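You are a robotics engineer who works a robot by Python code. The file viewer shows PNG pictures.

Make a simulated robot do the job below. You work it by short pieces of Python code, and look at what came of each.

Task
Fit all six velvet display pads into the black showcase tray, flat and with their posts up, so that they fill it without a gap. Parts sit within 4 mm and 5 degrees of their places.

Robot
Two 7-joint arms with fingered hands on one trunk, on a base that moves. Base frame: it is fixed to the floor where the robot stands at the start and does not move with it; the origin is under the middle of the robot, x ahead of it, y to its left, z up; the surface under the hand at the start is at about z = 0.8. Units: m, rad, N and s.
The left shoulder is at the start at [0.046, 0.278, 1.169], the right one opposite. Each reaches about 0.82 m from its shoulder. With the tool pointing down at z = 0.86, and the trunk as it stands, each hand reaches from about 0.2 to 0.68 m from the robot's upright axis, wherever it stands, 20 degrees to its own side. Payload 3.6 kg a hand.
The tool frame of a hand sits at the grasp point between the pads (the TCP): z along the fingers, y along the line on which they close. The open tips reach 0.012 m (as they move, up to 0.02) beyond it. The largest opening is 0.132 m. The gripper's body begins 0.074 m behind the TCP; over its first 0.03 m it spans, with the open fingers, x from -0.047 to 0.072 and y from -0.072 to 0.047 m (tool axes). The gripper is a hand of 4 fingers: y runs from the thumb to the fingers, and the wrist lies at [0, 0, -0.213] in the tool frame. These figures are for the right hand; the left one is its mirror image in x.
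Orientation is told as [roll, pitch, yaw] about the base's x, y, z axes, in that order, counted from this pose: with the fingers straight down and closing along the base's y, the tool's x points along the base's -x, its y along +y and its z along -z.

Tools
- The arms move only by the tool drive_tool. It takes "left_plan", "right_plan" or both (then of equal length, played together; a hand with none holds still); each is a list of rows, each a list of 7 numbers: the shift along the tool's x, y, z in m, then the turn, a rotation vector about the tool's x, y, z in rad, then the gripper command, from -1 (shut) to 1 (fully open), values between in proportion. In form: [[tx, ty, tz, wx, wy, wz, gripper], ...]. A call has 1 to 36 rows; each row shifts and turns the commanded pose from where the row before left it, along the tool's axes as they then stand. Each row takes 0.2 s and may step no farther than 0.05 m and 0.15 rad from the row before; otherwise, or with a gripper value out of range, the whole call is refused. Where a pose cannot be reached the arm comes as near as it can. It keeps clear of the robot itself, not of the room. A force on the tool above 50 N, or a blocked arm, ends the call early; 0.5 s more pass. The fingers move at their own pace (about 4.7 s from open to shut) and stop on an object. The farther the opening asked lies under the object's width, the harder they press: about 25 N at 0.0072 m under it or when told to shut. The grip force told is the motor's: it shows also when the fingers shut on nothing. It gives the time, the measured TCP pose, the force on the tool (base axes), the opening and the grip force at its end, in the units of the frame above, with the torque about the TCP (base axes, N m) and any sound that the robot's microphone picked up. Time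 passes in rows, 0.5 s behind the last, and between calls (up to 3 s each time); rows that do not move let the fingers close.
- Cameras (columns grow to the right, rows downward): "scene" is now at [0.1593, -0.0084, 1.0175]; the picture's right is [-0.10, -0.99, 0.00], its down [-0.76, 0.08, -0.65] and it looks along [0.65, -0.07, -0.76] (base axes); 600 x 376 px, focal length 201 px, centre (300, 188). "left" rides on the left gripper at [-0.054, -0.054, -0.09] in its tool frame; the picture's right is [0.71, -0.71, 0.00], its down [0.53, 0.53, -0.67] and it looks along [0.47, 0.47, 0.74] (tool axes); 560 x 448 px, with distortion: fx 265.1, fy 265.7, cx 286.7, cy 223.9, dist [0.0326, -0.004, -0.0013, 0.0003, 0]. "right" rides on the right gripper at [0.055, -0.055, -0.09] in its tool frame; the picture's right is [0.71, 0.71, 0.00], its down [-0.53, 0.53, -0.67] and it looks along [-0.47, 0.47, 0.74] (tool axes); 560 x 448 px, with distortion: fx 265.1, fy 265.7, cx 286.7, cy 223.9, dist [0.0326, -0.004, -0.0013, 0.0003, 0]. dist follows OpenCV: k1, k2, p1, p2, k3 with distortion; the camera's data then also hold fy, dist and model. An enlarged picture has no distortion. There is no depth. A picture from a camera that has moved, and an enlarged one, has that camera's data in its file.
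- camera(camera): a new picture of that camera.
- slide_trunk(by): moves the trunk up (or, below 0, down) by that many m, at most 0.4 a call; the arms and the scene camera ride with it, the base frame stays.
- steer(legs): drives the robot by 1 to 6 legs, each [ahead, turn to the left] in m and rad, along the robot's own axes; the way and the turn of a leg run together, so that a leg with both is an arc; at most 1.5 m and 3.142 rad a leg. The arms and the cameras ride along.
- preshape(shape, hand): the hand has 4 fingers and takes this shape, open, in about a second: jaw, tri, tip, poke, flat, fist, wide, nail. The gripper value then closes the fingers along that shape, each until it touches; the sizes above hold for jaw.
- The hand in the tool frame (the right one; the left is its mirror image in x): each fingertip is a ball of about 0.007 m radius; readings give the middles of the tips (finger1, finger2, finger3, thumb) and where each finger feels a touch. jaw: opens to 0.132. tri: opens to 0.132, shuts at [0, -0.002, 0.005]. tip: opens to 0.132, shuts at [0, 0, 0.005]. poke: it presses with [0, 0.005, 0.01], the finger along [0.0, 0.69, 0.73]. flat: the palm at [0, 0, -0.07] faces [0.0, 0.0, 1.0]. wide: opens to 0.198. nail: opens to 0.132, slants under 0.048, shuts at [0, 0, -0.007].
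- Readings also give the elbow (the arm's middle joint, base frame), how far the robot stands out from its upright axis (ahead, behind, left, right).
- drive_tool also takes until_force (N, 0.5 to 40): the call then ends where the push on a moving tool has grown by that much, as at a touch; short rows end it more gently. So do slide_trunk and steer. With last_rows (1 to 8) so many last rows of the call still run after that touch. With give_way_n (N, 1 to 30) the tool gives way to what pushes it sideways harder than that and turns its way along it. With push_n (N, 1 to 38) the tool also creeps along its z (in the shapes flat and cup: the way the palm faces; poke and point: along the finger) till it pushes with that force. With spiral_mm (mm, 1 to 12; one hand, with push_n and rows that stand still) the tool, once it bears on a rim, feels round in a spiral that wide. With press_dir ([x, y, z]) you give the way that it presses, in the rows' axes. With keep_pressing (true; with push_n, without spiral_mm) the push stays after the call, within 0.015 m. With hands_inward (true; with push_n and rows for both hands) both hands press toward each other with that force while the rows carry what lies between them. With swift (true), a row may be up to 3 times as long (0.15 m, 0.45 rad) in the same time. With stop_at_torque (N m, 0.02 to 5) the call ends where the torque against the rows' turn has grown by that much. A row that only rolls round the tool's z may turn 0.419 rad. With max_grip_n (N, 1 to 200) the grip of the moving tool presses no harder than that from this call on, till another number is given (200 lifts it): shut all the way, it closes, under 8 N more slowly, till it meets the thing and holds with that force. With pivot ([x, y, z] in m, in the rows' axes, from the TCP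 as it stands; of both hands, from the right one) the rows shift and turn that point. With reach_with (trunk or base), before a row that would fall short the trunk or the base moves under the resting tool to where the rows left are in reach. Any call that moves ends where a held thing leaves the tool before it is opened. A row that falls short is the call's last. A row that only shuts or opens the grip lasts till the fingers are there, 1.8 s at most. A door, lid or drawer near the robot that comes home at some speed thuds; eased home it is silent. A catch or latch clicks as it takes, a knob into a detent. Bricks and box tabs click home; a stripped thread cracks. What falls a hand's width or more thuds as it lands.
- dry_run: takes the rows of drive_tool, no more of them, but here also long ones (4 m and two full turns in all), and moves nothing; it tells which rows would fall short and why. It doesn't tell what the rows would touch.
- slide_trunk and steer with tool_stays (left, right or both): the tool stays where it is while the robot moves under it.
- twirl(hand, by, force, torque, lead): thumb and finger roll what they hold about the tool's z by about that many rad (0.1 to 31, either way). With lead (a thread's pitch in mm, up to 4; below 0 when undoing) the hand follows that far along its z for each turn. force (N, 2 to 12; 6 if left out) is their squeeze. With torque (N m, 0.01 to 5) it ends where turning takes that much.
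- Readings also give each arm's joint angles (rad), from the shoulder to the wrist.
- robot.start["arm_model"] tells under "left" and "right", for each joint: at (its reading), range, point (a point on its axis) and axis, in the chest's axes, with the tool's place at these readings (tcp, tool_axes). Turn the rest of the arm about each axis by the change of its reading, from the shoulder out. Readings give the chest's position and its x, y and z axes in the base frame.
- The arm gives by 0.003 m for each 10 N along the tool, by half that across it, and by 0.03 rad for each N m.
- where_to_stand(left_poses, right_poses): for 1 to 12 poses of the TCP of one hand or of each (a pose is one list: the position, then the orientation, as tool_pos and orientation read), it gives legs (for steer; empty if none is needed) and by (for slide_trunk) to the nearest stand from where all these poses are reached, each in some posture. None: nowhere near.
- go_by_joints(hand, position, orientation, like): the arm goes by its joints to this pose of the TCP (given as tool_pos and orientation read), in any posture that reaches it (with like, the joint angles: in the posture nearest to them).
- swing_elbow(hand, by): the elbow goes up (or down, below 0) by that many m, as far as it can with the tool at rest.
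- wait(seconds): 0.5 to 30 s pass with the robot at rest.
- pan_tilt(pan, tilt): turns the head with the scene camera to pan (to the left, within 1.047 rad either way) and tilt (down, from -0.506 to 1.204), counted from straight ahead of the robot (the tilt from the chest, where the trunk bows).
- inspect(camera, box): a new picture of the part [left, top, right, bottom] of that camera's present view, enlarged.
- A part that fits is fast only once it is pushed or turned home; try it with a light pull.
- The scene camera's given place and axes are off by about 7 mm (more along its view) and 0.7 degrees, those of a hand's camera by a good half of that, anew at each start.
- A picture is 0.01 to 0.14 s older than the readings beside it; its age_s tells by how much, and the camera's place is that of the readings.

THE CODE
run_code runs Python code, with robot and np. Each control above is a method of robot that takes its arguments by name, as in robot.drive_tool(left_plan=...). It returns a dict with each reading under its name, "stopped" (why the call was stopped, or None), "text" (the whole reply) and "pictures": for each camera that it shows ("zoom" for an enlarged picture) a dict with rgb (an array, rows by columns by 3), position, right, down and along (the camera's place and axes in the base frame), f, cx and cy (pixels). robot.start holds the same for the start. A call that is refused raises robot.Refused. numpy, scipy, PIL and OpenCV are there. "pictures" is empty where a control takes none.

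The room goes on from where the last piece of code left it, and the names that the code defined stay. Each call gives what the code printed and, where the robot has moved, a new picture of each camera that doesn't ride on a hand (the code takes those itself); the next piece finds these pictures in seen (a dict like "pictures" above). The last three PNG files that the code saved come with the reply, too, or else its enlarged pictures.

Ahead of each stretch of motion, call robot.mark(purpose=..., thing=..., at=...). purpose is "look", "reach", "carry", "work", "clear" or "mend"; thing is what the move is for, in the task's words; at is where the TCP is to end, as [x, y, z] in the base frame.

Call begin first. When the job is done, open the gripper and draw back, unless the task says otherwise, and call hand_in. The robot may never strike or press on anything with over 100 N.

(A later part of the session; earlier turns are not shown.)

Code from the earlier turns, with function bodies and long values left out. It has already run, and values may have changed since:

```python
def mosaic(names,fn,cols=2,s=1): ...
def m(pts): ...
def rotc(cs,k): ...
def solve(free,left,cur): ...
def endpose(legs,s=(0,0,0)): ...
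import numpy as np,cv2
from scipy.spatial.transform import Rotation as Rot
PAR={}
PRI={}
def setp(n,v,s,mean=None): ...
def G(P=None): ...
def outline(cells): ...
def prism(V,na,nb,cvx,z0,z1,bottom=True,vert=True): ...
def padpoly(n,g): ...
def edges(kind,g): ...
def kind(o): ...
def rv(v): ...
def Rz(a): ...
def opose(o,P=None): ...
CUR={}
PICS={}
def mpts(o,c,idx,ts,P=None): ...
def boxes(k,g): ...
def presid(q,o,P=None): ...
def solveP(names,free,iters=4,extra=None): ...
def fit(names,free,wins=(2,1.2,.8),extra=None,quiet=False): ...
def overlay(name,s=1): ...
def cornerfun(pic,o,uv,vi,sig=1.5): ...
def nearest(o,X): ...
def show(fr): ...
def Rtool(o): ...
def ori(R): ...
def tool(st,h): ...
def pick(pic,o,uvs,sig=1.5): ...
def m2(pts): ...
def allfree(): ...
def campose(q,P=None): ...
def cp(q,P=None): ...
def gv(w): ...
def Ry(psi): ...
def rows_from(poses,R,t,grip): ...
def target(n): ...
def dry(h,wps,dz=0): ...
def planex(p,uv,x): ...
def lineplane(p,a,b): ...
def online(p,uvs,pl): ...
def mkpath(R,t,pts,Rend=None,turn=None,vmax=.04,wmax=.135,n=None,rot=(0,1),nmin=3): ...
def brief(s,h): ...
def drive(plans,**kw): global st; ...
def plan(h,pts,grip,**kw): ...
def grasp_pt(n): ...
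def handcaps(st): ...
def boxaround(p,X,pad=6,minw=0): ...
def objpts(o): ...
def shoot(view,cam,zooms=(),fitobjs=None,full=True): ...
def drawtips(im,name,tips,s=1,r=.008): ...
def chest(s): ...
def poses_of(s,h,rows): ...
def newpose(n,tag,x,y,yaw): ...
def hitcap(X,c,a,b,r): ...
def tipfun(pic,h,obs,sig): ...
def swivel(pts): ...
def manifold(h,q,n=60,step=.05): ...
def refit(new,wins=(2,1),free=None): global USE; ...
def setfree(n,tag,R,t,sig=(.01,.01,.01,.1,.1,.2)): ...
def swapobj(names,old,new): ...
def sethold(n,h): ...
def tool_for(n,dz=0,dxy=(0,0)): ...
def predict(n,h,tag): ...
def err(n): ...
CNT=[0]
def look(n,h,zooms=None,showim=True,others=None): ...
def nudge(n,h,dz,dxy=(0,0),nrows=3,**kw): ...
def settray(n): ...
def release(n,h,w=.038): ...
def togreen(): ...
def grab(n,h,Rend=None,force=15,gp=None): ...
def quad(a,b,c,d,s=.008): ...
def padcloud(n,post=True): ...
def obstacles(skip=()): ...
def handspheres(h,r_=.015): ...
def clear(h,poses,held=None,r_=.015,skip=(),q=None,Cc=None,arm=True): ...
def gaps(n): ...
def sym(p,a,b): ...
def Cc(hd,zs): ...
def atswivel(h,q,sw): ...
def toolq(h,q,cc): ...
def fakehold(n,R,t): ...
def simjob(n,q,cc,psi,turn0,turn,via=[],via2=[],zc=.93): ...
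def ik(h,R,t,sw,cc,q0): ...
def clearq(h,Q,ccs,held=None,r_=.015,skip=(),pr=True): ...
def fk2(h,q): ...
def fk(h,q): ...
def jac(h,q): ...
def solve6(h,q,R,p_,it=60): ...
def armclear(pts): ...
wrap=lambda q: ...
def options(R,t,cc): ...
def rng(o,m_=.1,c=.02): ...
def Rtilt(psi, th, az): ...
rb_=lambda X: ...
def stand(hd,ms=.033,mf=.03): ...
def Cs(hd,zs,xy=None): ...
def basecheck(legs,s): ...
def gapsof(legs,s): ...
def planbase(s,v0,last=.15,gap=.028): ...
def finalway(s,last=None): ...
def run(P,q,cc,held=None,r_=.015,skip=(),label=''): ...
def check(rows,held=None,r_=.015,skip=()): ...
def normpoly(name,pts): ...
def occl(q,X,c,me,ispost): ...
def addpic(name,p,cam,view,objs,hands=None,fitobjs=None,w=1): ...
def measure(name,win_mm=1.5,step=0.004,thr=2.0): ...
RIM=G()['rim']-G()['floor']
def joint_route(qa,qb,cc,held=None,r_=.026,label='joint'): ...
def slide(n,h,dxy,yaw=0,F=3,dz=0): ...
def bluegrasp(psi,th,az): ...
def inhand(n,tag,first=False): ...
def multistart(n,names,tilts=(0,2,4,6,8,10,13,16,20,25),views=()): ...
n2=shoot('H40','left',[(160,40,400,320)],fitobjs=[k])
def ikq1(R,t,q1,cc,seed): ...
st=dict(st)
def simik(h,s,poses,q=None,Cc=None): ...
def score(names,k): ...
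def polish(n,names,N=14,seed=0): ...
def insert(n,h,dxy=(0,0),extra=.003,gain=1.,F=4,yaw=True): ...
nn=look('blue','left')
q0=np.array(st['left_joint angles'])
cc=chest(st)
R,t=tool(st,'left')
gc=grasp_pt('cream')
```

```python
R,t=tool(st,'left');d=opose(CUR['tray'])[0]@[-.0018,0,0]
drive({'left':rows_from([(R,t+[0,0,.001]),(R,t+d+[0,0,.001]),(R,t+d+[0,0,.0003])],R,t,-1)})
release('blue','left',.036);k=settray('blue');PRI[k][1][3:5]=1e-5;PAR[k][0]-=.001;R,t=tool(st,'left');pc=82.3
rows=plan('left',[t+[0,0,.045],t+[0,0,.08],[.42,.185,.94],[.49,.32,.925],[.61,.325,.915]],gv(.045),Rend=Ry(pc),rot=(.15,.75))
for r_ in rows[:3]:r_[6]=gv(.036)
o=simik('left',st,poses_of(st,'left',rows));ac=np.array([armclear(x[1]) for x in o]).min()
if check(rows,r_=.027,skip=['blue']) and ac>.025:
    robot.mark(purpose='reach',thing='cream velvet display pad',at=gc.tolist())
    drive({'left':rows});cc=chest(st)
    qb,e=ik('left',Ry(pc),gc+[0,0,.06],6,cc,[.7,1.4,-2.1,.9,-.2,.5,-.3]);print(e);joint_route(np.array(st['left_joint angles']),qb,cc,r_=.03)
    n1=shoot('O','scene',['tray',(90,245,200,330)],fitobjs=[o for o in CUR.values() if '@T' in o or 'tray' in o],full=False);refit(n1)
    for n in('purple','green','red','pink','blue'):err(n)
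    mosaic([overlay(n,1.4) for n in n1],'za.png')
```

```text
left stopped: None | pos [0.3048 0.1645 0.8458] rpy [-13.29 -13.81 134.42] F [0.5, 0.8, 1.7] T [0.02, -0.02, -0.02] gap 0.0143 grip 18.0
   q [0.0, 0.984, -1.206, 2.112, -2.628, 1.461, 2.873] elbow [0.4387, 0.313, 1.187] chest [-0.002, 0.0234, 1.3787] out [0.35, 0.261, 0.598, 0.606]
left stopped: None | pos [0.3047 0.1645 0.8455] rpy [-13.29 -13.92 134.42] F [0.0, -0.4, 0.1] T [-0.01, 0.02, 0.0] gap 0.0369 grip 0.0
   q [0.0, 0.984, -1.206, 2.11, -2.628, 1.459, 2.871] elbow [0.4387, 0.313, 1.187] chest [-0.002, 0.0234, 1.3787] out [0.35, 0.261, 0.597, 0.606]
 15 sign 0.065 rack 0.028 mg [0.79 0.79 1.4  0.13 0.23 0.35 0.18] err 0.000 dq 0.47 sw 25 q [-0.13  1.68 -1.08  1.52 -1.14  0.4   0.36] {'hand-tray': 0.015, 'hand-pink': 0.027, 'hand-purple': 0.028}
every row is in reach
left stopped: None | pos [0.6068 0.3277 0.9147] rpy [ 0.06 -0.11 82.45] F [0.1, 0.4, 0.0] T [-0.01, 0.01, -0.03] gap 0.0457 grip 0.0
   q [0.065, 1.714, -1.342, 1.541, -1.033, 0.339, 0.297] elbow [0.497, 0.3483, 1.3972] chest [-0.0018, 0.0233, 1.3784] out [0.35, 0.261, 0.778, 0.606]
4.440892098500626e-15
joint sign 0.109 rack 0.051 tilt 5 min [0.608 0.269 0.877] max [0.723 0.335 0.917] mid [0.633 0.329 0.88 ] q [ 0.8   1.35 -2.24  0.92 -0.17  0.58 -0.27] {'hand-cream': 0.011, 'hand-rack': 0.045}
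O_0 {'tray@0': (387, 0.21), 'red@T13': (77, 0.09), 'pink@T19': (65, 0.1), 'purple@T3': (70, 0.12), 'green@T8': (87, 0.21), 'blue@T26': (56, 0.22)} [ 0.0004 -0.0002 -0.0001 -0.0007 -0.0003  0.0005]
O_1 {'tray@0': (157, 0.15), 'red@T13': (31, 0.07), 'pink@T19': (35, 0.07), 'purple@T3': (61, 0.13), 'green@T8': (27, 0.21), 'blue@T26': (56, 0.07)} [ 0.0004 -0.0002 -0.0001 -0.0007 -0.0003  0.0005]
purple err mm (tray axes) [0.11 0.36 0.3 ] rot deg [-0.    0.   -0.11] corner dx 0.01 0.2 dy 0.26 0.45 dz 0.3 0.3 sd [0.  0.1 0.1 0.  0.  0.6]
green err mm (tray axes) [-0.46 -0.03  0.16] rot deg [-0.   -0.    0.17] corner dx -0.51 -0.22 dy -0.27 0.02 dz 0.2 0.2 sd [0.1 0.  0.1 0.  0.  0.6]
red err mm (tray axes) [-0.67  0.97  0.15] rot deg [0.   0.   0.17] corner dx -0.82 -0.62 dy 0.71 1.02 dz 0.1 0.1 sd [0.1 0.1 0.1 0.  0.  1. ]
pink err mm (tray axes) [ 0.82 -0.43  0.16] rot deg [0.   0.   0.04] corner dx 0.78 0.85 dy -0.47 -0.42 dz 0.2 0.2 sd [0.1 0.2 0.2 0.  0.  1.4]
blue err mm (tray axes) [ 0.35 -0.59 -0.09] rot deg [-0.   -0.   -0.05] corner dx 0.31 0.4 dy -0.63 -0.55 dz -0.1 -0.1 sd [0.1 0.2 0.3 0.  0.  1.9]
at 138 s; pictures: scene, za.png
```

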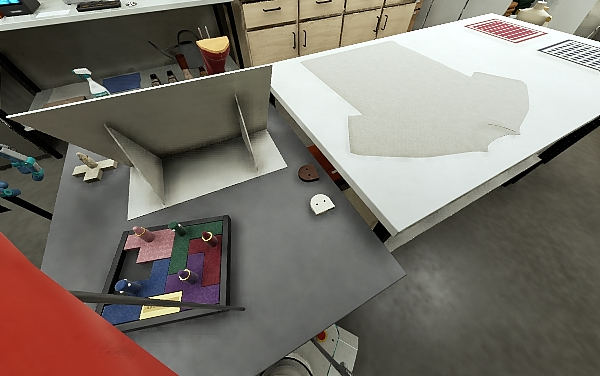

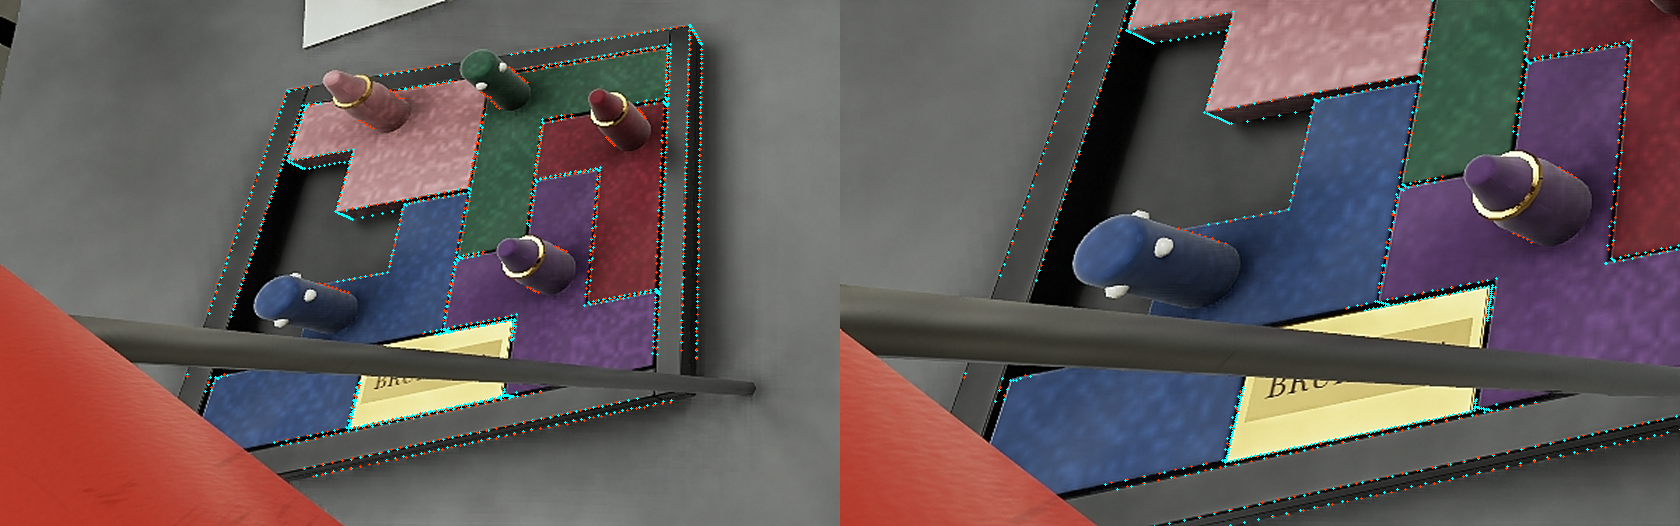

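```python
import inspect as _i
pc=82.3
gc=grasp_pt('cream'); print(gc)
print(tool(st,'left'))
for h in (0.07,0.08,0.09):
    qb,e=ik('left',Ry(pc),gc+[0,0,h],6,chest(st),[.7,1.4,-2.1,.9,-.2,.5,-.3])
    print(h,np.round(qb,3),e)
    print(joint_route(np.array(st['left_joint angles']),qb,chest(st),r_=.03))
```

```text
[0.7234 0.2692 0.8356]
(array([[-0.1314, -0.9913, -0.0007],
       [-0.9913,  0.1314,  0.0021],
       [-0.002 ,  0.001 , -1.    ]]), array([0.6068, 0.3277, 0.9147]))
0.07 [ 0.848  1.374 -2.279  0.961 -0.169  0.575 -0.263] 1.208383667363417e-13
joint sign 0.109 rack 0.051 tilt 5 min [0.608 0.269 0.883] max [0.723 0.333 0.917] mid [0.633 0.326 0.884] q [ 0.85  1.37 -2.28  0.96 -0.17  0.57 -0.26] {'hand-cream': 0.017, 'hand-rack': 0.047}
None
0.08 [ 0.895  1.399 -2.32   1.    -0.171  0.569 -0.26 ] 1.321566358067266e-09
joint sign 0.109 rack 0.051 tilt 5 min [0.608 0.269 0.888] max [0.723 0.331 0.917] mid [0.633 0.323 0.888] q [ 0.89  1.4  -2.32  1.   -0.17  0.57 -0.26] {'hand-cream': 0.023, 'hand-rack': 0.049}
None
0.09 [ 0.945  1.422 -2.364  1.035 -0.174  0.566 -0.258] 1.2867484855405564e-12
joint sign 0.109 rack 0.051 tilt 5 min [0.608 0.269 0.892] max [0.723 0.33  0.926] mid [0.633 0.32  0.892] q [ 0.94  1.42 -2.36  1.04 -0.17  0.57 -0.26] {'hand-cream': 0.029}
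None
at 138 s; pictures: none, as the robot has not moved
```

```python
h=0.08
qb,e=ik('left',Ry(pc),gc+[0,0,h],6,chest(st),[.7,1.4,-2.1,.9,-.2,.5,-.3])
robot.mark(purpose='reach',thing='cream velvet display pad',at=gc.tolist())
r=robot.go_by_joints(hand='left',position=(gc+[0,0,h]).tolist(),orientation=ori(Ry(pc)).tolist(),like=qb.tolist())
st=dict(st);st.update(r)
print(r['stopped']); print(tool(st,'left'), np.round(st['left_joint angles'],3), qb.round(3))
print(r['text'][:1200])
CNT[0]+=1;b='L%d'%(CNT[0]+100)
v0=PAR['cream@0'].copy()
nn=shoot(b,'left',[(130,0,430,240)],fitobjs=['cream@0'])
mosaic([overlay(n,1.4) for n in nn],'za.png')
```

```text
None
(array([[-0.1324, -0.9912,  0.0013],
       [-0.9912,  0.1324,  0.0018],
       [-0.002 , -0.001 , -1.    ]]), array([0.7252, 0.2696, 0.915 ])) [ 0.89   1.412 -2.293  1.009 -0.218  0.571 -0.229] [ 0.895  1.399 -2.32   1.    -0.171  0.569 -0.26 ]
clock: 140.4
left_tool_pos: [0.7252, 0.2696, 0.915]
left_orientation: [-0.001, -0.002, 1.438]
left_contact_force: [0.2, 0.4, 0.1]
left_wrist_torque: [-0.01, 0.0, 0.01]
left_finger_gap: 0.0457
left_finger_force: 0.0
left_shape: jaw
left_fingertips: [[-0.0285, -0.0002, 0.0051], [-0.0002, 0.0285, 0.0049], [0.029, 0.0001, 0.0038], [0.0006, -0.0291, 0.0051]]
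left_joint angles: [0.89, 1.412, -2.293, 1.009, -0.218, 0.571, -0.229]
left_elbow: [0.5474, 0.2464, 1.3581]
right_tool_pos: [-0.0475, -0.379, 1.0849]
right_orientation: [-0.001, -0.009, -0.073]
right_contact_force: [0.9, 0.2, -0.4]
right_wrist_torque: [0.0, 0.0, 0.02]
right_finger_gap: 0.038
right_finger_force: 0.0
right_shape: jaw
right_fingertips: [[0.0255, -0.0002, 0.0052], [-0.0001, 0.0269, 0.0052], [-0.0263, -0.0009, 0.0049], [-0.0004, -0.0258, 0.0048]]
right_joint angles: [0.819, 1.234, -1.065, 2.386, 1.258, -1.482, -1.131]
right_elbow: [-0.325, -0.4525, 1.331]
trunk travel left (down, up): [-0.655, 0.021]
robot x, y, heading: [-0.0007, 0.0256, -0.937]
stands out: [0.351, 0.261, 0.837, 0.606]
chest position: [-0.0018, 0.0232, 1.3786]
chest axes: [[0.5912, -0.8065, -0.0006], [0.8065, 0.5912, 0.0], [0.0004, -0.0005, 1.0]]
head p
at 140 s; pictures: scene, za.png
```

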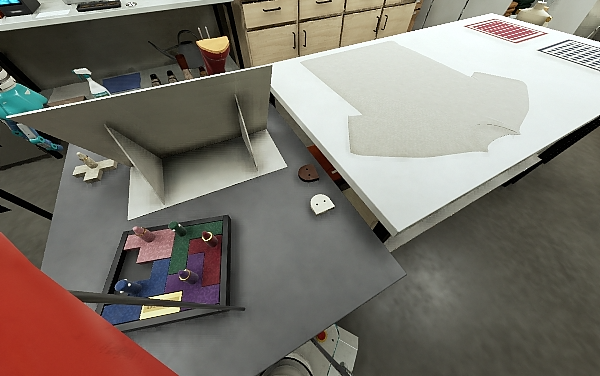

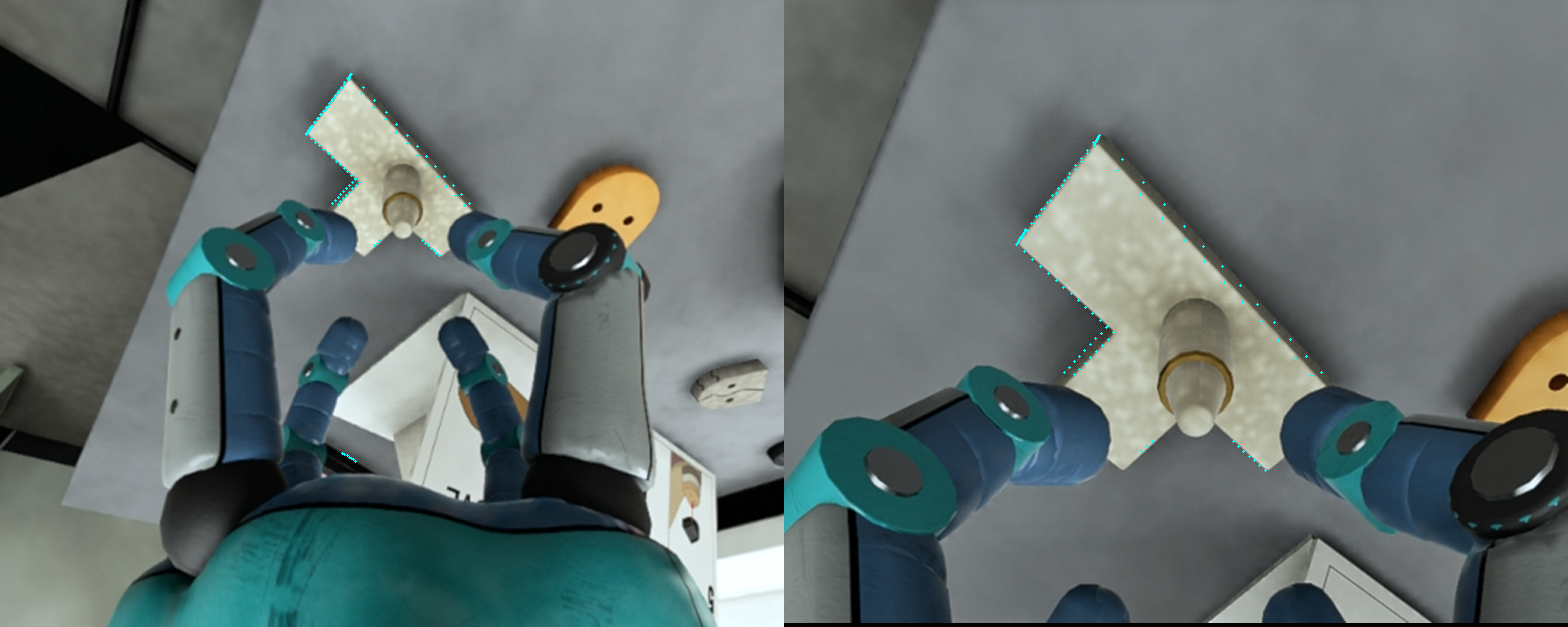

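```python
grab('cream','left',Ry(pc),force=18)
print(st['left_finger_gap'],st['left_contact_force'],tool(st,'left'))
R,t=tool(st,'left')
Rg,tg=tool_for('cream',RIM+.007,(.0006,-.0003))
print(tg, np.degrees(Rot.from_matrix(Rg@R.T).as_rotvec()))
rows=plan('left',[t+[0,0,.04],[.62,.32,.89],[.42,.32,.89],[tg[0],tg[1],.89],tg],-1,Rend=Rg,turn=80,rot=(.1,.8))
print(len(rows),check(rows,'cream'))
```

```text
left stopped: None | pos [0.7209 0.2688 0.8358] rpy [-0.06 -0.11 82.45] F [0.0, 0.0, 0.0] T [-0.01, -0.01, 0.0] gap 0.0154 grip 18.6
   q [0.583, 1.15, -2.068, 0.606, -0.141, 0.66, -0.288] elbow [0.5233, 0.2323, 1.2589] chest [-0.0019, 0.0232, 1.3784] out [0.35, 0.261, 0.833, 0.606]
[[-0.0117, -0.0003, 0.0052], [0.0001, 0.0141, 0.0053], [0.0149, 0.0002, 0.0051], [-0.0003, -0.0142, 0.0046]] [[-0.0099, 0.0001, 0.0046], [0.0005, 0.0104, 0.0048], [0.0113, 0.0003, 0.0047], [0.0012, -0.0097, 0.005]]
H38 {'cream@g': (19, 0.06)}
H38_0 {'cream@g': (14, 0.04)}
[-0.001  -0.0026  0.     -0.      0.     -0.0154]
in hand [ 0.002  -0.0017  0.037 ] axis [-0.002 -0.001 -1.   ] yaw -89.06
0.0154 [0.0, 0.0, 0.0] (array([[-0.1314, -0.9913,  0.0013],
       [-0.9913,  0.1314,  0.0019],
       [-0.002 , -0.001 , -1.    ]]), array([0.7209, 0.2688, 0.8358]))
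[0.3442 0.1875 0.8686] [-0.0001  0.0001 81.2535]
 18 sign 0.075 rack 0.059 mg [1.4  0.89 0.27 0.25 2.64 1.14 2.3 ] err 0.000 dq 0.23 sw 19 q [ 0.33  1.34 -1.79  2.23  0.15 -0.87  0.71] {'pad-tray': 0.007, 'pad-pink': 0.007, 'hand-blue': 0.017, 'pad-blue': 0.008}
every row is in reach
18 True
at 144 s; pictures: scene, za.png
```

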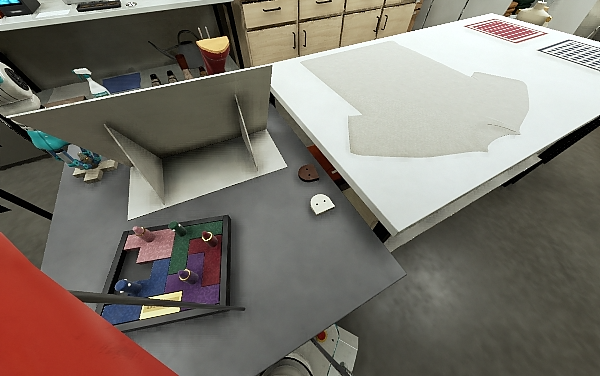

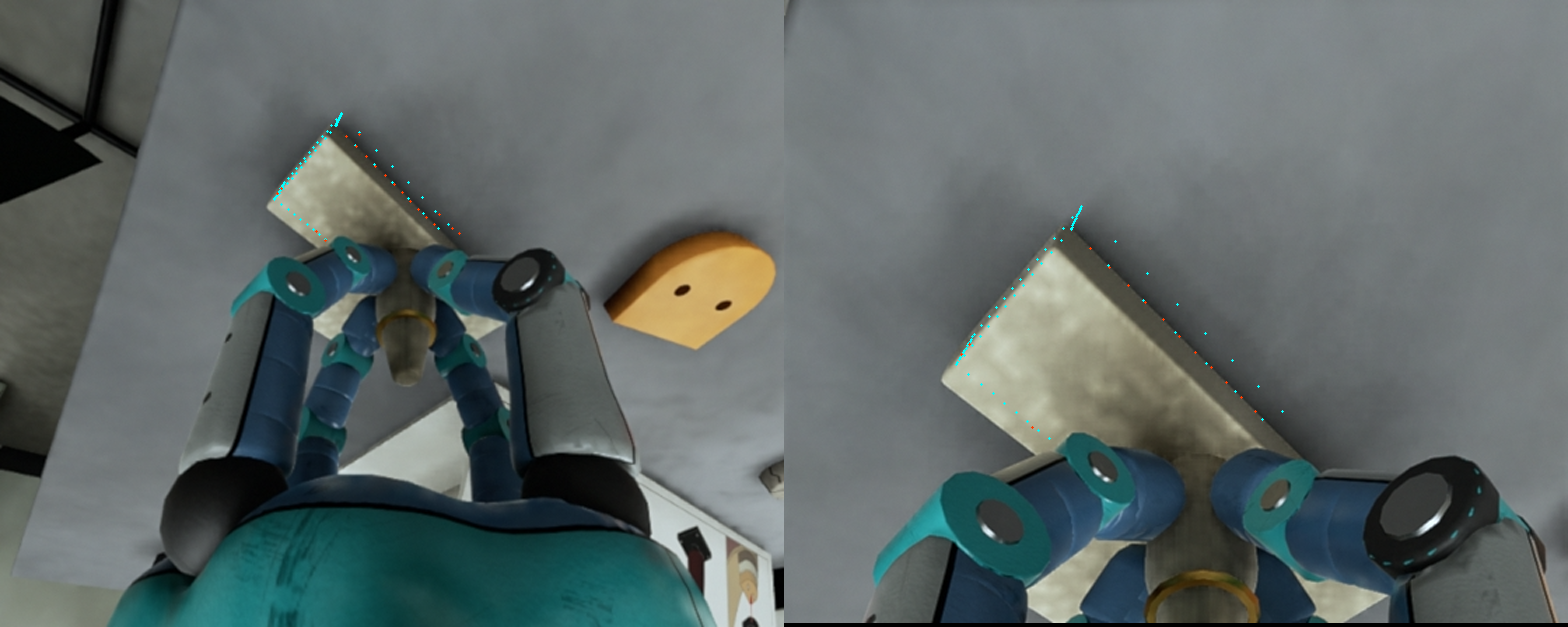

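```python
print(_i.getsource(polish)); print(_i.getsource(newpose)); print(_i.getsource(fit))
k=CUR['cream'];print(k,PAR[k],PAR['cream@0'])
n2=['H38','H38_0']
best=None
for dx in (-.003,0):
  for dy in (-.001,.0015,.003):
    PAR[k]=PAR['cream@0'].copy();PAR[k][0]+=dx;PAR[k][1]+=dy
    fit(n2,[k],wins=(2.5,1.5,1),quiet=True)
    sc=sum(len(PICS[n]['meas'].get(k,[])) for n in n2)
    print(dx,dy,sc,(PAR[k]-PAR['cream@0']).round(4))
    if best is None or sc>best[0]: best=(sc,PAR[k].copy())
PAR[k]=best[1];fit(n2,[k],wins=(1,),quiet=True);sethold('cream','left')
mosaic([overlay(x,1.4) for x in n2],'za.png')
```

```text
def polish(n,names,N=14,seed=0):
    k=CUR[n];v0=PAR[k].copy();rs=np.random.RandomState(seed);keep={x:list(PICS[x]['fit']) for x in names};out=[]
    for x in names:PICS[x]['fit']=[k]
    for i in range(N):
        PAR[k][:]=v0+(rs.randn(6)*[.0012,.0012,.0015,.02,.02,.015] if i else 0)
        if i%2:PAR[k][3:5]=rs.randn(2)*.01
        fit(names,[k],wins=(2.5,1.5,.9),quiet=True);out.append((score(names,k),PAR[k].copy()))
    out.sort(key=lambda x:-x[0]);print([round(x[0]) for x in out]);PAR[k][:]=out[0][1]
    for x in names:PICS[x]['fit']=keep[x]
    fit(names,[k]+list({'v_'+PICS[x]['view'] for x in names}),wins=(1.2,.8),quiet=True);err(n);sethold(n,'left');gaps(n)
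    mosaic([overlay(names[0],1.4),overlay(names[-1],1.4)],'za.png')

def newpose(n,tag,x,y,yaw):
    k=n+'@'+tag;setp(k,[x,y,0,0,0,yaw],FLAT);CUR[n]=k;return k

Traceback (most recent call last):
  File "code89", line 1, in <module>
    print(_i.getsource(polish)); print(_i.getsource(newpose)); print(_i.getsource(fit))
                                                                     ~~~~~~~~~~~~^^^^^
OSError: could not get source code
at 144 s; pictures: none, as the robot has not moved
```

```python
k=CUR['cream'];print(k,PAR[k],PAR['cream@0'])
n2=['H38','H38_0']
best=None
for dx in (-.003,0):
  for dy in (-.001,.0015,.003):
    PAR[k][:]=PAR['cream@0'];PAR[k][0]+=dx;PAR[k][1]+=dy
    fit(n2,[k],wins=(2.5,1.5,1),quiet=True)
    sc=score(n2,k)
    print(dx,dy,sc,(PAR[k]-PAR['cream@0']).round(4))
    if best is None or sc>best[0]: best=(sc,PAR[k].copy())
PAR[k][:]=best[1];fit(n2,[k],wins=(1,),quiet=True);sethold('cream','left')
mosaic([overlay(x,1.4) for x in n2],'za.png')
R,t=tool(st,'left')
Rg,tg=tool_for('cream',RIM+.007,(.0006,-.0003))
print(tg, np.degrees(Rot.from_matrix(Rg@R.T).as_rotvec()))
for zc,yc in ((.89,.32),(.90,.32),(.915,.32)):
  rows=plan('left',[t+[0,0,.04],[.62,yc,zc],[.42,yc,zc],[tg[0],tg[1],zc],tg],-1,Rend=Rg,turn=80,rot=(.1,.8))
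  print(len(rows),check(rows,'cream'))
```

```text
cream@g [ 0.7224  0.2666  0.     -0.      0.     -0.1483] [ 0.7234  0.2692 -0.      0.     -0.     -0.1328]
-0.003 -0.001 41.41906264287112 [-0.0047 -0.0018  0.     -0.      0.     -0.0071]
-0.003 0.0015 24.12367244026364 [-0.0086 -0.0253  0.     -0.      0.     -0.0244]
-0.003 0.003 24.86943409130967 [-0.0077 -0.0203  0.     -0.      0.     -0.019 ]
0 -0.001 28.27226726958527 [-0.001  -0.0026  0.     -0.      0.     -0.0154]
0 0.0015 27.33797748914897 [ 0.0003  0.0064  0.     -0.      0.     -0.0156]
0 0.003 29.312144815018428 [ 0.0006  0.0083  0.     -0.      0.     -0.0157]
in hand [0.0017 0.002  0.037 ] axis [-0.002 -0.001 -1.   ] yaw -89.55
[0.3456 0.191  0.8686] [-0.0001  0.0001 80.7618]
 18 sign 0.075 rack 0.059 mg [1.4  0.89 0.27 0.25 2.64 1.15 2.3 ] err 0.000 dq 0.23 sw 18 q [ 0.33  1.35 -1.79  2.23  0.14 -0.86  0.7 ] {'pad-tray': 0.007, 'pad-pink': 0.007, 'hand-blue': 0.019, 'pad-blue': 0.008}
every row is in reach
18 True
 18 sign 0.078 rack 0.064 mg [1.51 0.87 0.22 0.22 2.63 1.16 2.23] err 0.000 dq 0.23 sw 14 q [ 0.42  1.34 -1.89  2.23  0.11 -0.85  0.77] {'pad-tray': 0.007, 'pad-pink': 0.007, 'hand-blue': 0.019, 'pad-blue': 0.007, 'hand-rack': 0.029}
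every row is in reach
18 True
 18 sign 0.084 rack 0.070 mg [1.69 0.83 0.11 0.19 2.58 1.16 2.11] err 0.000 dq 0.24 sw 7 q [ 0.55  1.3  -2.06  2.22  0.06 -0.84  0.89] {'pad-tray': 0.007, 'pad-pink': 0.007, 'hand-blue': 0.019, 'pad-blue': 0.007}
every row is in reach
18 True
at 144 s; pictures: scene, za.png
```

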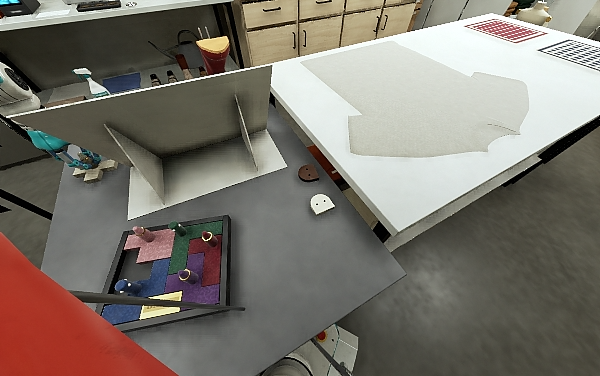

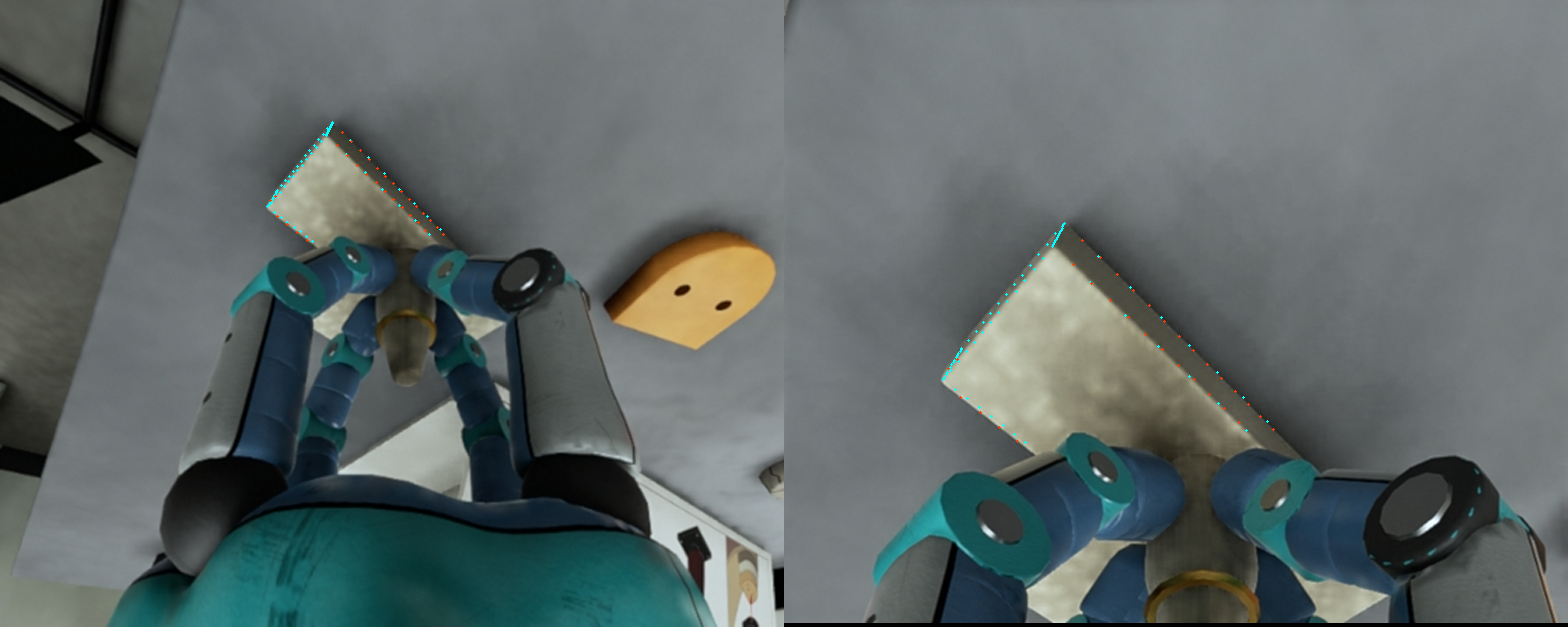

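```python
rows=plan('left',[t+[0,0,.04],[.62,.32,.89],[.42,.32,.89],[tg[0],tg[1],.89],tg],-1,Rend=Rg,turn=80,rot=(.1,.75))
print(len(rows),check(rows,'cream'))
PS=poses_of(st,'left',rows)
for p in PS: print(p[1].round(3), round(np.degrees(ori(p[0])[2]),1))
print({n:opose(CUR[n])[1].round(3) for n in CUR})
from PIL import Image,ImageDraw
im=Image.new('RGB',(1000,800),'white');d=ImageDraw.Draw(im)
f=lambda P:[((p[0]-.2)*1600,800-(p[1]+.0)*1600) for p in P]
for n in CUR:
    if n=='cream':continue
    for x,y in f(objpts(CUR[n])): d.ellipse([x-2,y-2,x+2,y+2],fill='black')
    if n!='tray':
        (x,y),=f([opose(CUR[n])[1]]);d.ellipse([x-15,y-15,x+15,y+15],outline='red')
P0=(objpts(CUR['cream'])-t)@R
for i,p in enumerate(PS):
    P=P0@p[0].T+p[1]
    c=(int(255*(i%3==0)),int(160*(i%3==1)),int(255*(i%3==2)))
    Q=f(P);d.line(Q,fill=c)
im.save('za.png')
```

```text
18 sign 0.075 rack 0.057 mg [1.38 0.89 0.26 0.25 2.64 1.15 2.28] err 0.000 dq 0.22 sw 18 q [ 0.32  1.35 -1.78  2.23  0.14 -0.86  0.69] {'pad-tray': 0.007, 'pad-pink': 0.007, 'hand-blue': 0.019, 'pad-blue': 0.008, 'hand-rack': 0.029}
every row is in reach
18 True
[0.719 0.27  0.849] 82.4
[0.706 0.276 0.869] 82.4
[0.677 0.291 0.882] 86.8
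[0.649 0.303 0.885] 93.5
[0.624 0.31  0.887] 100.5
[0.6   0.315 0.889] 107.7
[0.577 0.318 0.889] 115.0
[0.554 0.319 0.89 ] 122.3
[0.532 0.32  0.89 ] 129.6
[0.509 0.32  0.89 ] 136.8
[0.485 0.318 0.89 ] 144.0
[0.459 0.313 0.89 ] 151.1
[0.432 0.302 0.89 ] 157.9
[0.403 0.282 0.89 ] 163.2
[0.38  0.251 0.89 ] 163.2
[0.361 0.218 0.887] 163.2
[0.349 0.196 0.879] 163.2
[0.346 0.191 0.869] 163.2
{'tray': array([0.321, 0.108, 0.799]), 'cream': array([0.719, 0.267, 0.799]), 'red': array([0.328, 0.017, 0.811]), 'pink': array([0.402, 0.136, 0.811]), 'purple': array([0.273, 0.069, 0.811]), 'green': array([0.38 , 0.071, 0.811]), 'blue': array([0.304, 0.166, 0.811])}
at 144 s; pictures: scene, za.png
```

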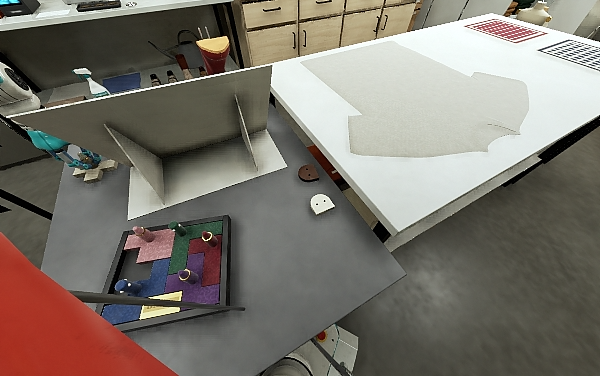

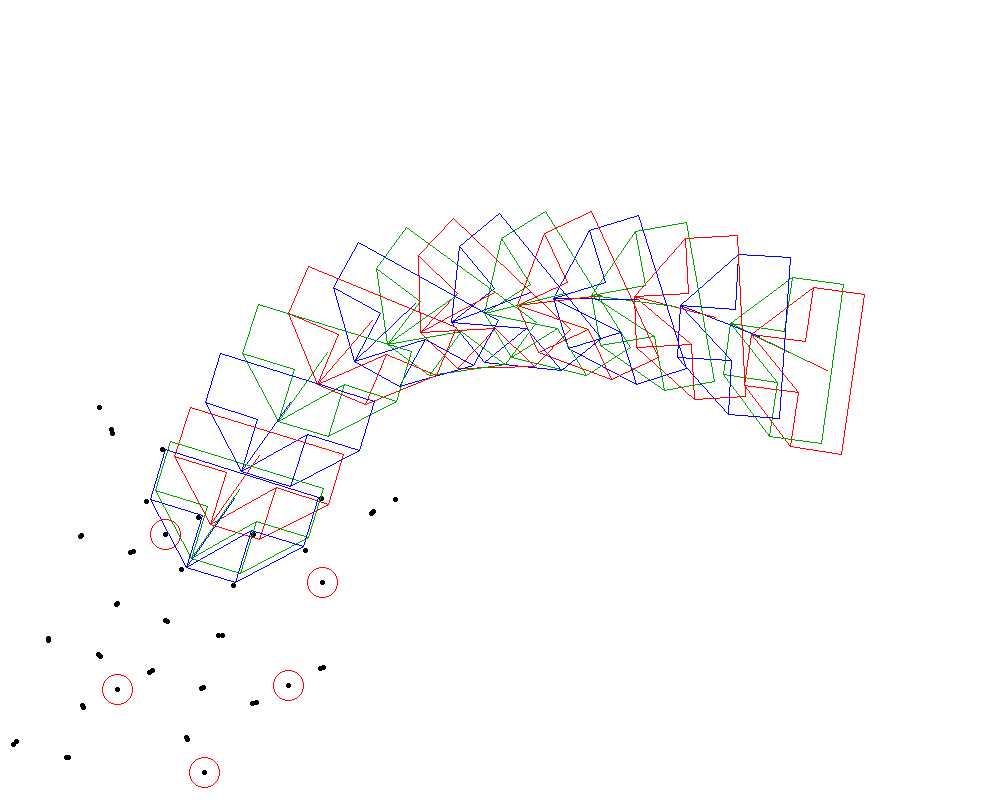

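```python
rows=plan('left',[t+[0,0,.04],[.62,.315,.89],[.42,.315,.89],[tg[0],tg[1],.89],tg],-1,Rend=Rg,turn=80,rot=(.1,.8))
ok=check(rows,'cream')
if ok:
    robot.mark(purpose='carry',thing='cream velvet display pad',at=tool_for('cream',0,(.0006,-.0003))[1].tolist())
    drive({'left':rows})
    nn=look('cream','left');gaps('cream')
```

```text
18 sign 0.070 rack 0.063 mg [1.45 0.9  0.24 0.25 2.63 1.15 2.27] err 0.000 dq 0.23 sw 16 q [ 0.37  1.34 -1.84  2.23  0.12 -0.85  0.73] {'pad-tray': 0.007, 'pad-pink': 0.007, 'hand-blue': 0.019, 'pad-blue': 0.008}
every row is in reach
left stopped: None | pos [0.3455 0.1905 0.8703] rpy [  0.     0.   162.78] F [-0.6, 0.3, -1.4] T [0.02, 0.02, 0.01] gap 0.0155 grip 18.0
   q [0.349, 1.356, -1.806, 2.246, 0.133, -0.867, 0.705] elbow [0.5137, 0.2995, 1.2943] chest [-0.002, 0.0235, 1.3784] out [0.35, 0.261, 0.65, 0.606]
   S39_0 {'cream': (58, 0.1), 'tray': (16, 0.17), 'pink': (35, 0.06), 'purple': (15, 0.13), 'green': (21, 0.23), 'blue': (46, 0.05)} [ 0.  -0.2 -0.4 -0.2  0.3 -0.3]
   S39_1 {'cream': (59, 0.11), 'tray': (345, 0.23), 'red': (77, 0.08), 'pink': (53, 0.08), 'purple': (70, 0.13), 'green': (87, 0.25), 'blue': (56, 0.14)} [ 0.  -0.2 -0.4 -0.2  0.3 -0.3]
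   H39 {'cream': (31, 0.11), 'tray': (264, 0.32), 'red': (2, 0.3), 'purple': (49, 0.24), 'green': (11, 0.47), 'blue': (46, 0.24)} [ 0.4 -1.3  1.6 -2.2 -4.6 -0.4]
   H39_0 {'cream': (33, 0.09), 'tray': (106, 0.28), 'purple': (2, 0.1), 'blue': (37, 0.22)} [ 0.4 -1.3  1.6 -2.2 -4.6 -0.4]
cream err mm (tray axes) [ 0.79  0.89 24.48] rot deg [-0.05  0.11 -1.19] corner dx -0.26 1.14 dy -0.16 1.93 dz 24.4 24.6 sd [0.1 0.1 0.2 5.1 3.2 2. ]
in hand [0.0018 0.0003 0.0348] axis [ 0.002  -0.0008 -1.    ] yaw -88.79
  gaps cream {'left': -0.36, 'pink': 1.5, 'blue': 1.24}
at 148 s; pictures: scene, za.png
```

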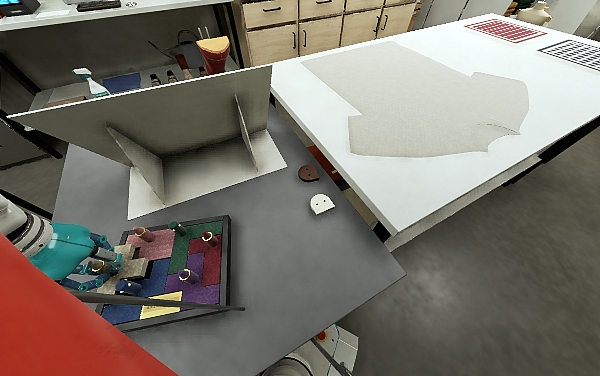

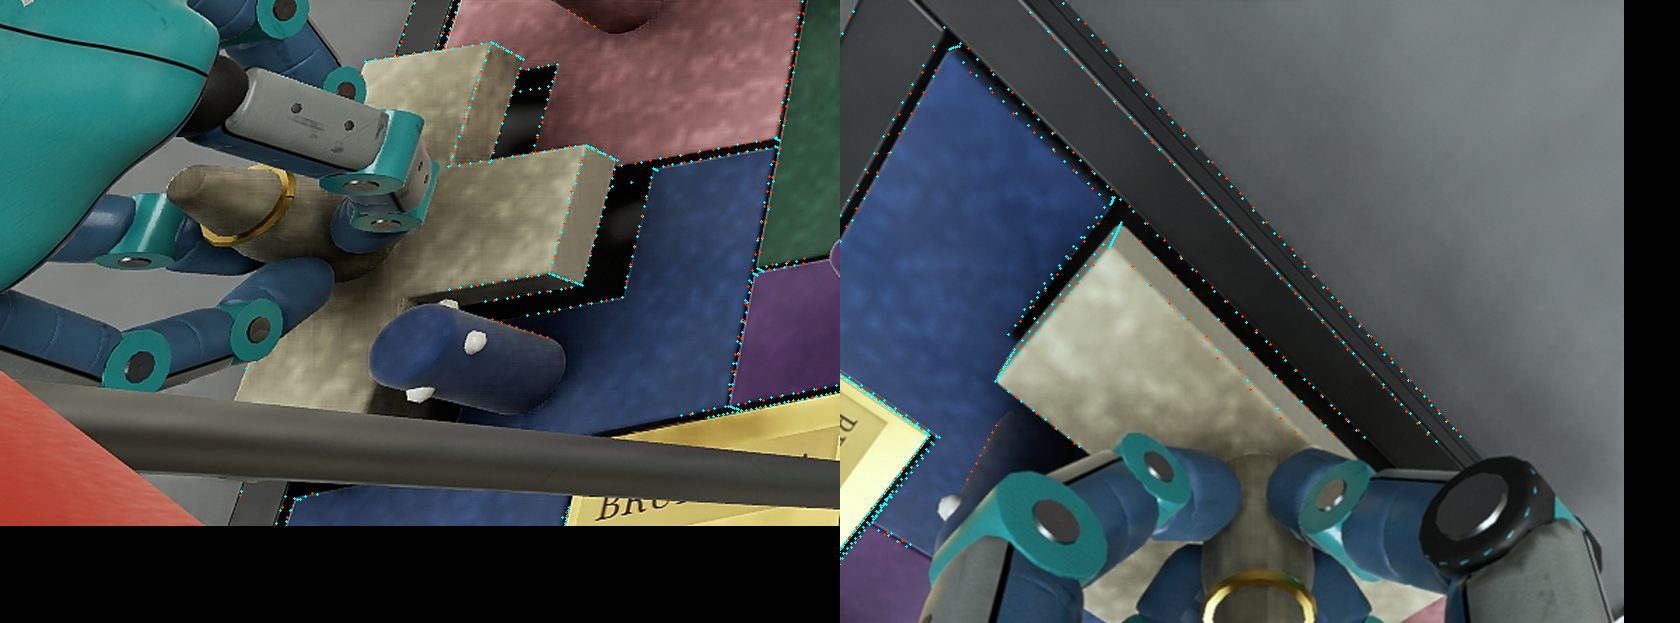

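```python
nudge('cream','left',RIM+.003,(.0006,-.0002))
nn=look('cream','left');gaps('cream')
```

```text
left stopped: None | pos [0.3447 0.1901 0.864 ] rpy [ -0.06   0.   164.15] F [0.8, -0.7, 0.0] T [-0.03, -0.02, 0.0] gap 0.0154 grip 18.3
   q [0.333, 1.335, -1.796, 2.217, 0.129, -0.859, 0.726] elbow [0.5093, 0.3005, 1.2866] chest [-0.002, 0.0234, 1.3784] out [0.35, 0.261, 0.648, 0.606]
   S40_0 {'cream': (59, 0.1), 'tray': (17, 0.19), 'pink': (31, 0.08), 'purple': (16, 0.16), 'green': (20, 0.25), 'blue': (45, 0.07)} [ 0.1 -0.2 -0.4 -0.3  0.1 -0.3]
   S40_1 {'cream': (59, 0.12), 'tray': (347, 0.23), 'red': (77, 0.08), 'pink': (52, 0.07), 'purple': (70, 0.13), 'green': (87, 0.24), 'blue': (56, 0.13)} [ 0.1 -0.2 -0.4 -0.3  0.1 -0.3]
   H40 {'cream': (34, 0.16), 'tray': (264, 0.38), 'red': (4, 0.26), 'pink': (10, 0.22), 'purple': (49, 0.26), 'green': (16, 0.37), 'blue': (45, 0.14)} [ 0.4 -2.   0.7 -3.2 -3.   0.2]
   H40_0 {'cream': (35, 0.15), 'tray': (98, 0.4), 'purple': (2, 0.07), 'blue': (34, 0.18)} [ 0.4 -2.   0.7 -3.2 -3.   0.2]
cream err mm (tray axes) [ 0.    1.89 15.92] rot deg [0.05 0.13 0.05] corner dx -0.01 0.05 dy 1.84 1.94 dz 15.8 16.1 sd [0.1 0.1 0.1 4.5 3.1 2. ]
in hand [ 0.0017 -0.0012  0.0371] axis [ 0.0023 -0.0002 -1.    ] yaw -88.66
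  gaps cream {'left': -0.37, 'pink': 2.61, 'blue': 1.43}
at 149 s; pictures: scene, za.png
```

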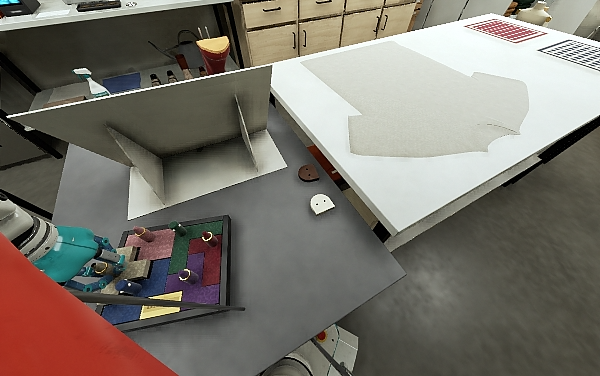

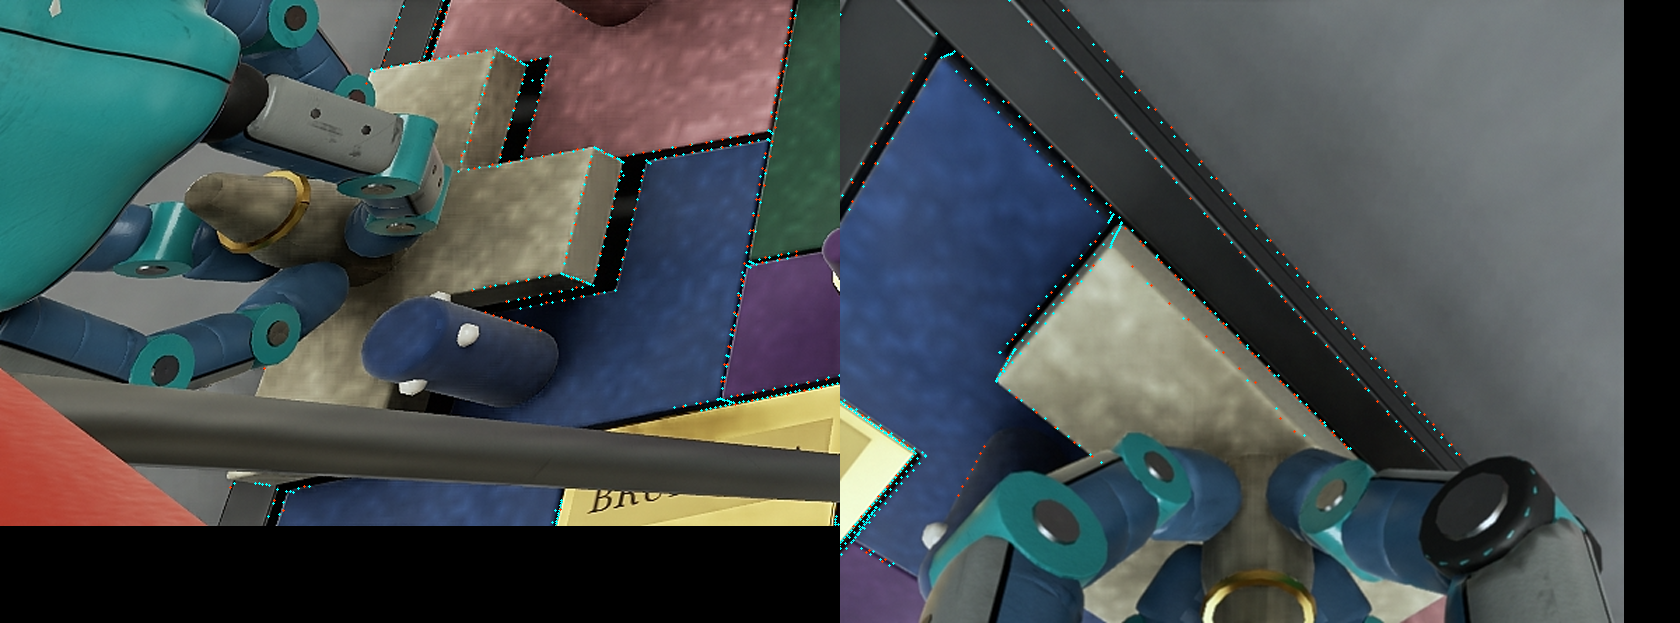

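```python
print(RIM);polish('cream',nn)
mosaic([overlay(nn[-1],2.6)],'zb.png')
```

```text
0.013594123676455105
[141, 140, 140, 139, 139, 139, 138, 137, 137, 119, 115, 103, 91, 86]
cream err mm (tray axes) [-0.    1.89 15.97] rot deg [0.09 0.15 0.05] corner dx -0.02 0.04 dy 1.85 1.94 dz 15.8 16.1 sd [0.1 0.1 0.1 4.5 3.1 2. ]
in hand [ 0.0017 -0.0012  0.0371] axis [ 0.0025  0.0007 -1.    ] yaw -88.66
  gaps cream {'left': -0.37, 'pink': 2.62, 'blue': 1.42}
at 149 s; pictures: za.png
```

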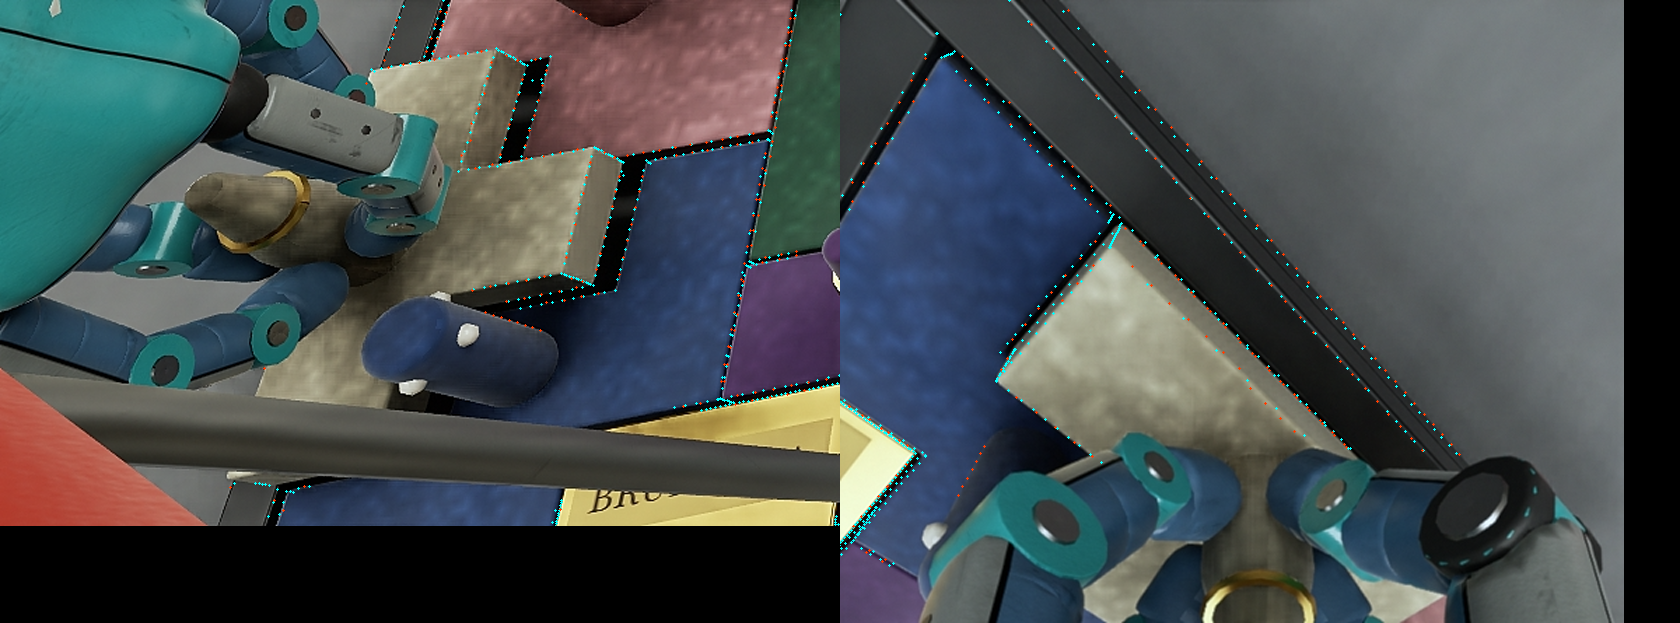

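```python
insert('cream','left',(.0005,-.0003),yaw=False)
nn=look('cream','left');gaps('cream')
```

```text
left stopped: stopped in row 8 (left hand): the force on the tool changed by as much as was asked; the commanded pose now lies on the row's line, as far along as the tool got | pos [0.3453 0.188  0.8466] rpy [ -0.06  -0.11 164.15] F [-0.2, 0.2, 1.4] T [0.02, -0.03, 0.0] gap 0.0157 grip 17.8
   q [0.325, 1.29, -1.787, 2.155, 0.136, -0.843, 0.726] elbow [0.508, 0.2953, 1.2747] chest [-0.0022, 0.0233, 1.3784] out [0.35, 0.261, 0.643, 0.606]
   S41_0 {'cream': (34, 0.05), 'tray': (18, 0.16), 'pink': (40, 0.09), 'purple': (19, 0.15), 'green': (19, 0.22), 'blue': (45, 0.06)} [ 0.2 -0.1 -0.3 -0.3 -0.  -0. ]
   S41_1 {'cream': (34, 0.09), 'tray': (347, 0.23), 'red': (77, 0.07), 'pink': (66, 0.07), 'purple': (70, 0.11), 'green': (87, 0.21), 'blue': (56, 0.23)} [ 0.2 -0.1 -0.3 -0.3 -0.  -0. ]
   H41 {'cream': (18, 0.05), 'tray': (242, 0.29), 'red': (8, 0.24), 'pink': (17, 0.09), 'purple': (52, 0.21), 'green': (17, 0.38), 'blue': (50, 0.22)} [-0.2 -1.4  1.5 -4.3 -1.8  1.4]
   H41_0 {'cream': (18, 0.17), 'tray': (77, 0.26), 'purple': (2, 0.06), 'blue': (34, 0.18)} [-0.2 -1.4  1.5 -4.3 -1.8  1.4]
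cream err mm (tray axes) [ 0.4  -1.21 -0.42] rot deg [-0.38 -0.24 -0.  ] corner dx 0.4 0.41 dy -1.21 -1.21 dz -0.7 -0.0 sd [ 0.1  0.3  0.3 11.1  4.6  2.6]
in hand [0.0009 0.     0.036 ] axis [-0.006  -0.0077 -1.    ] yaw -88.6
  gaps cream {'left': 2.78, 'pink': 1.07, 'blue': 1.2}
at 151 s; pictures: scene, za.png
```

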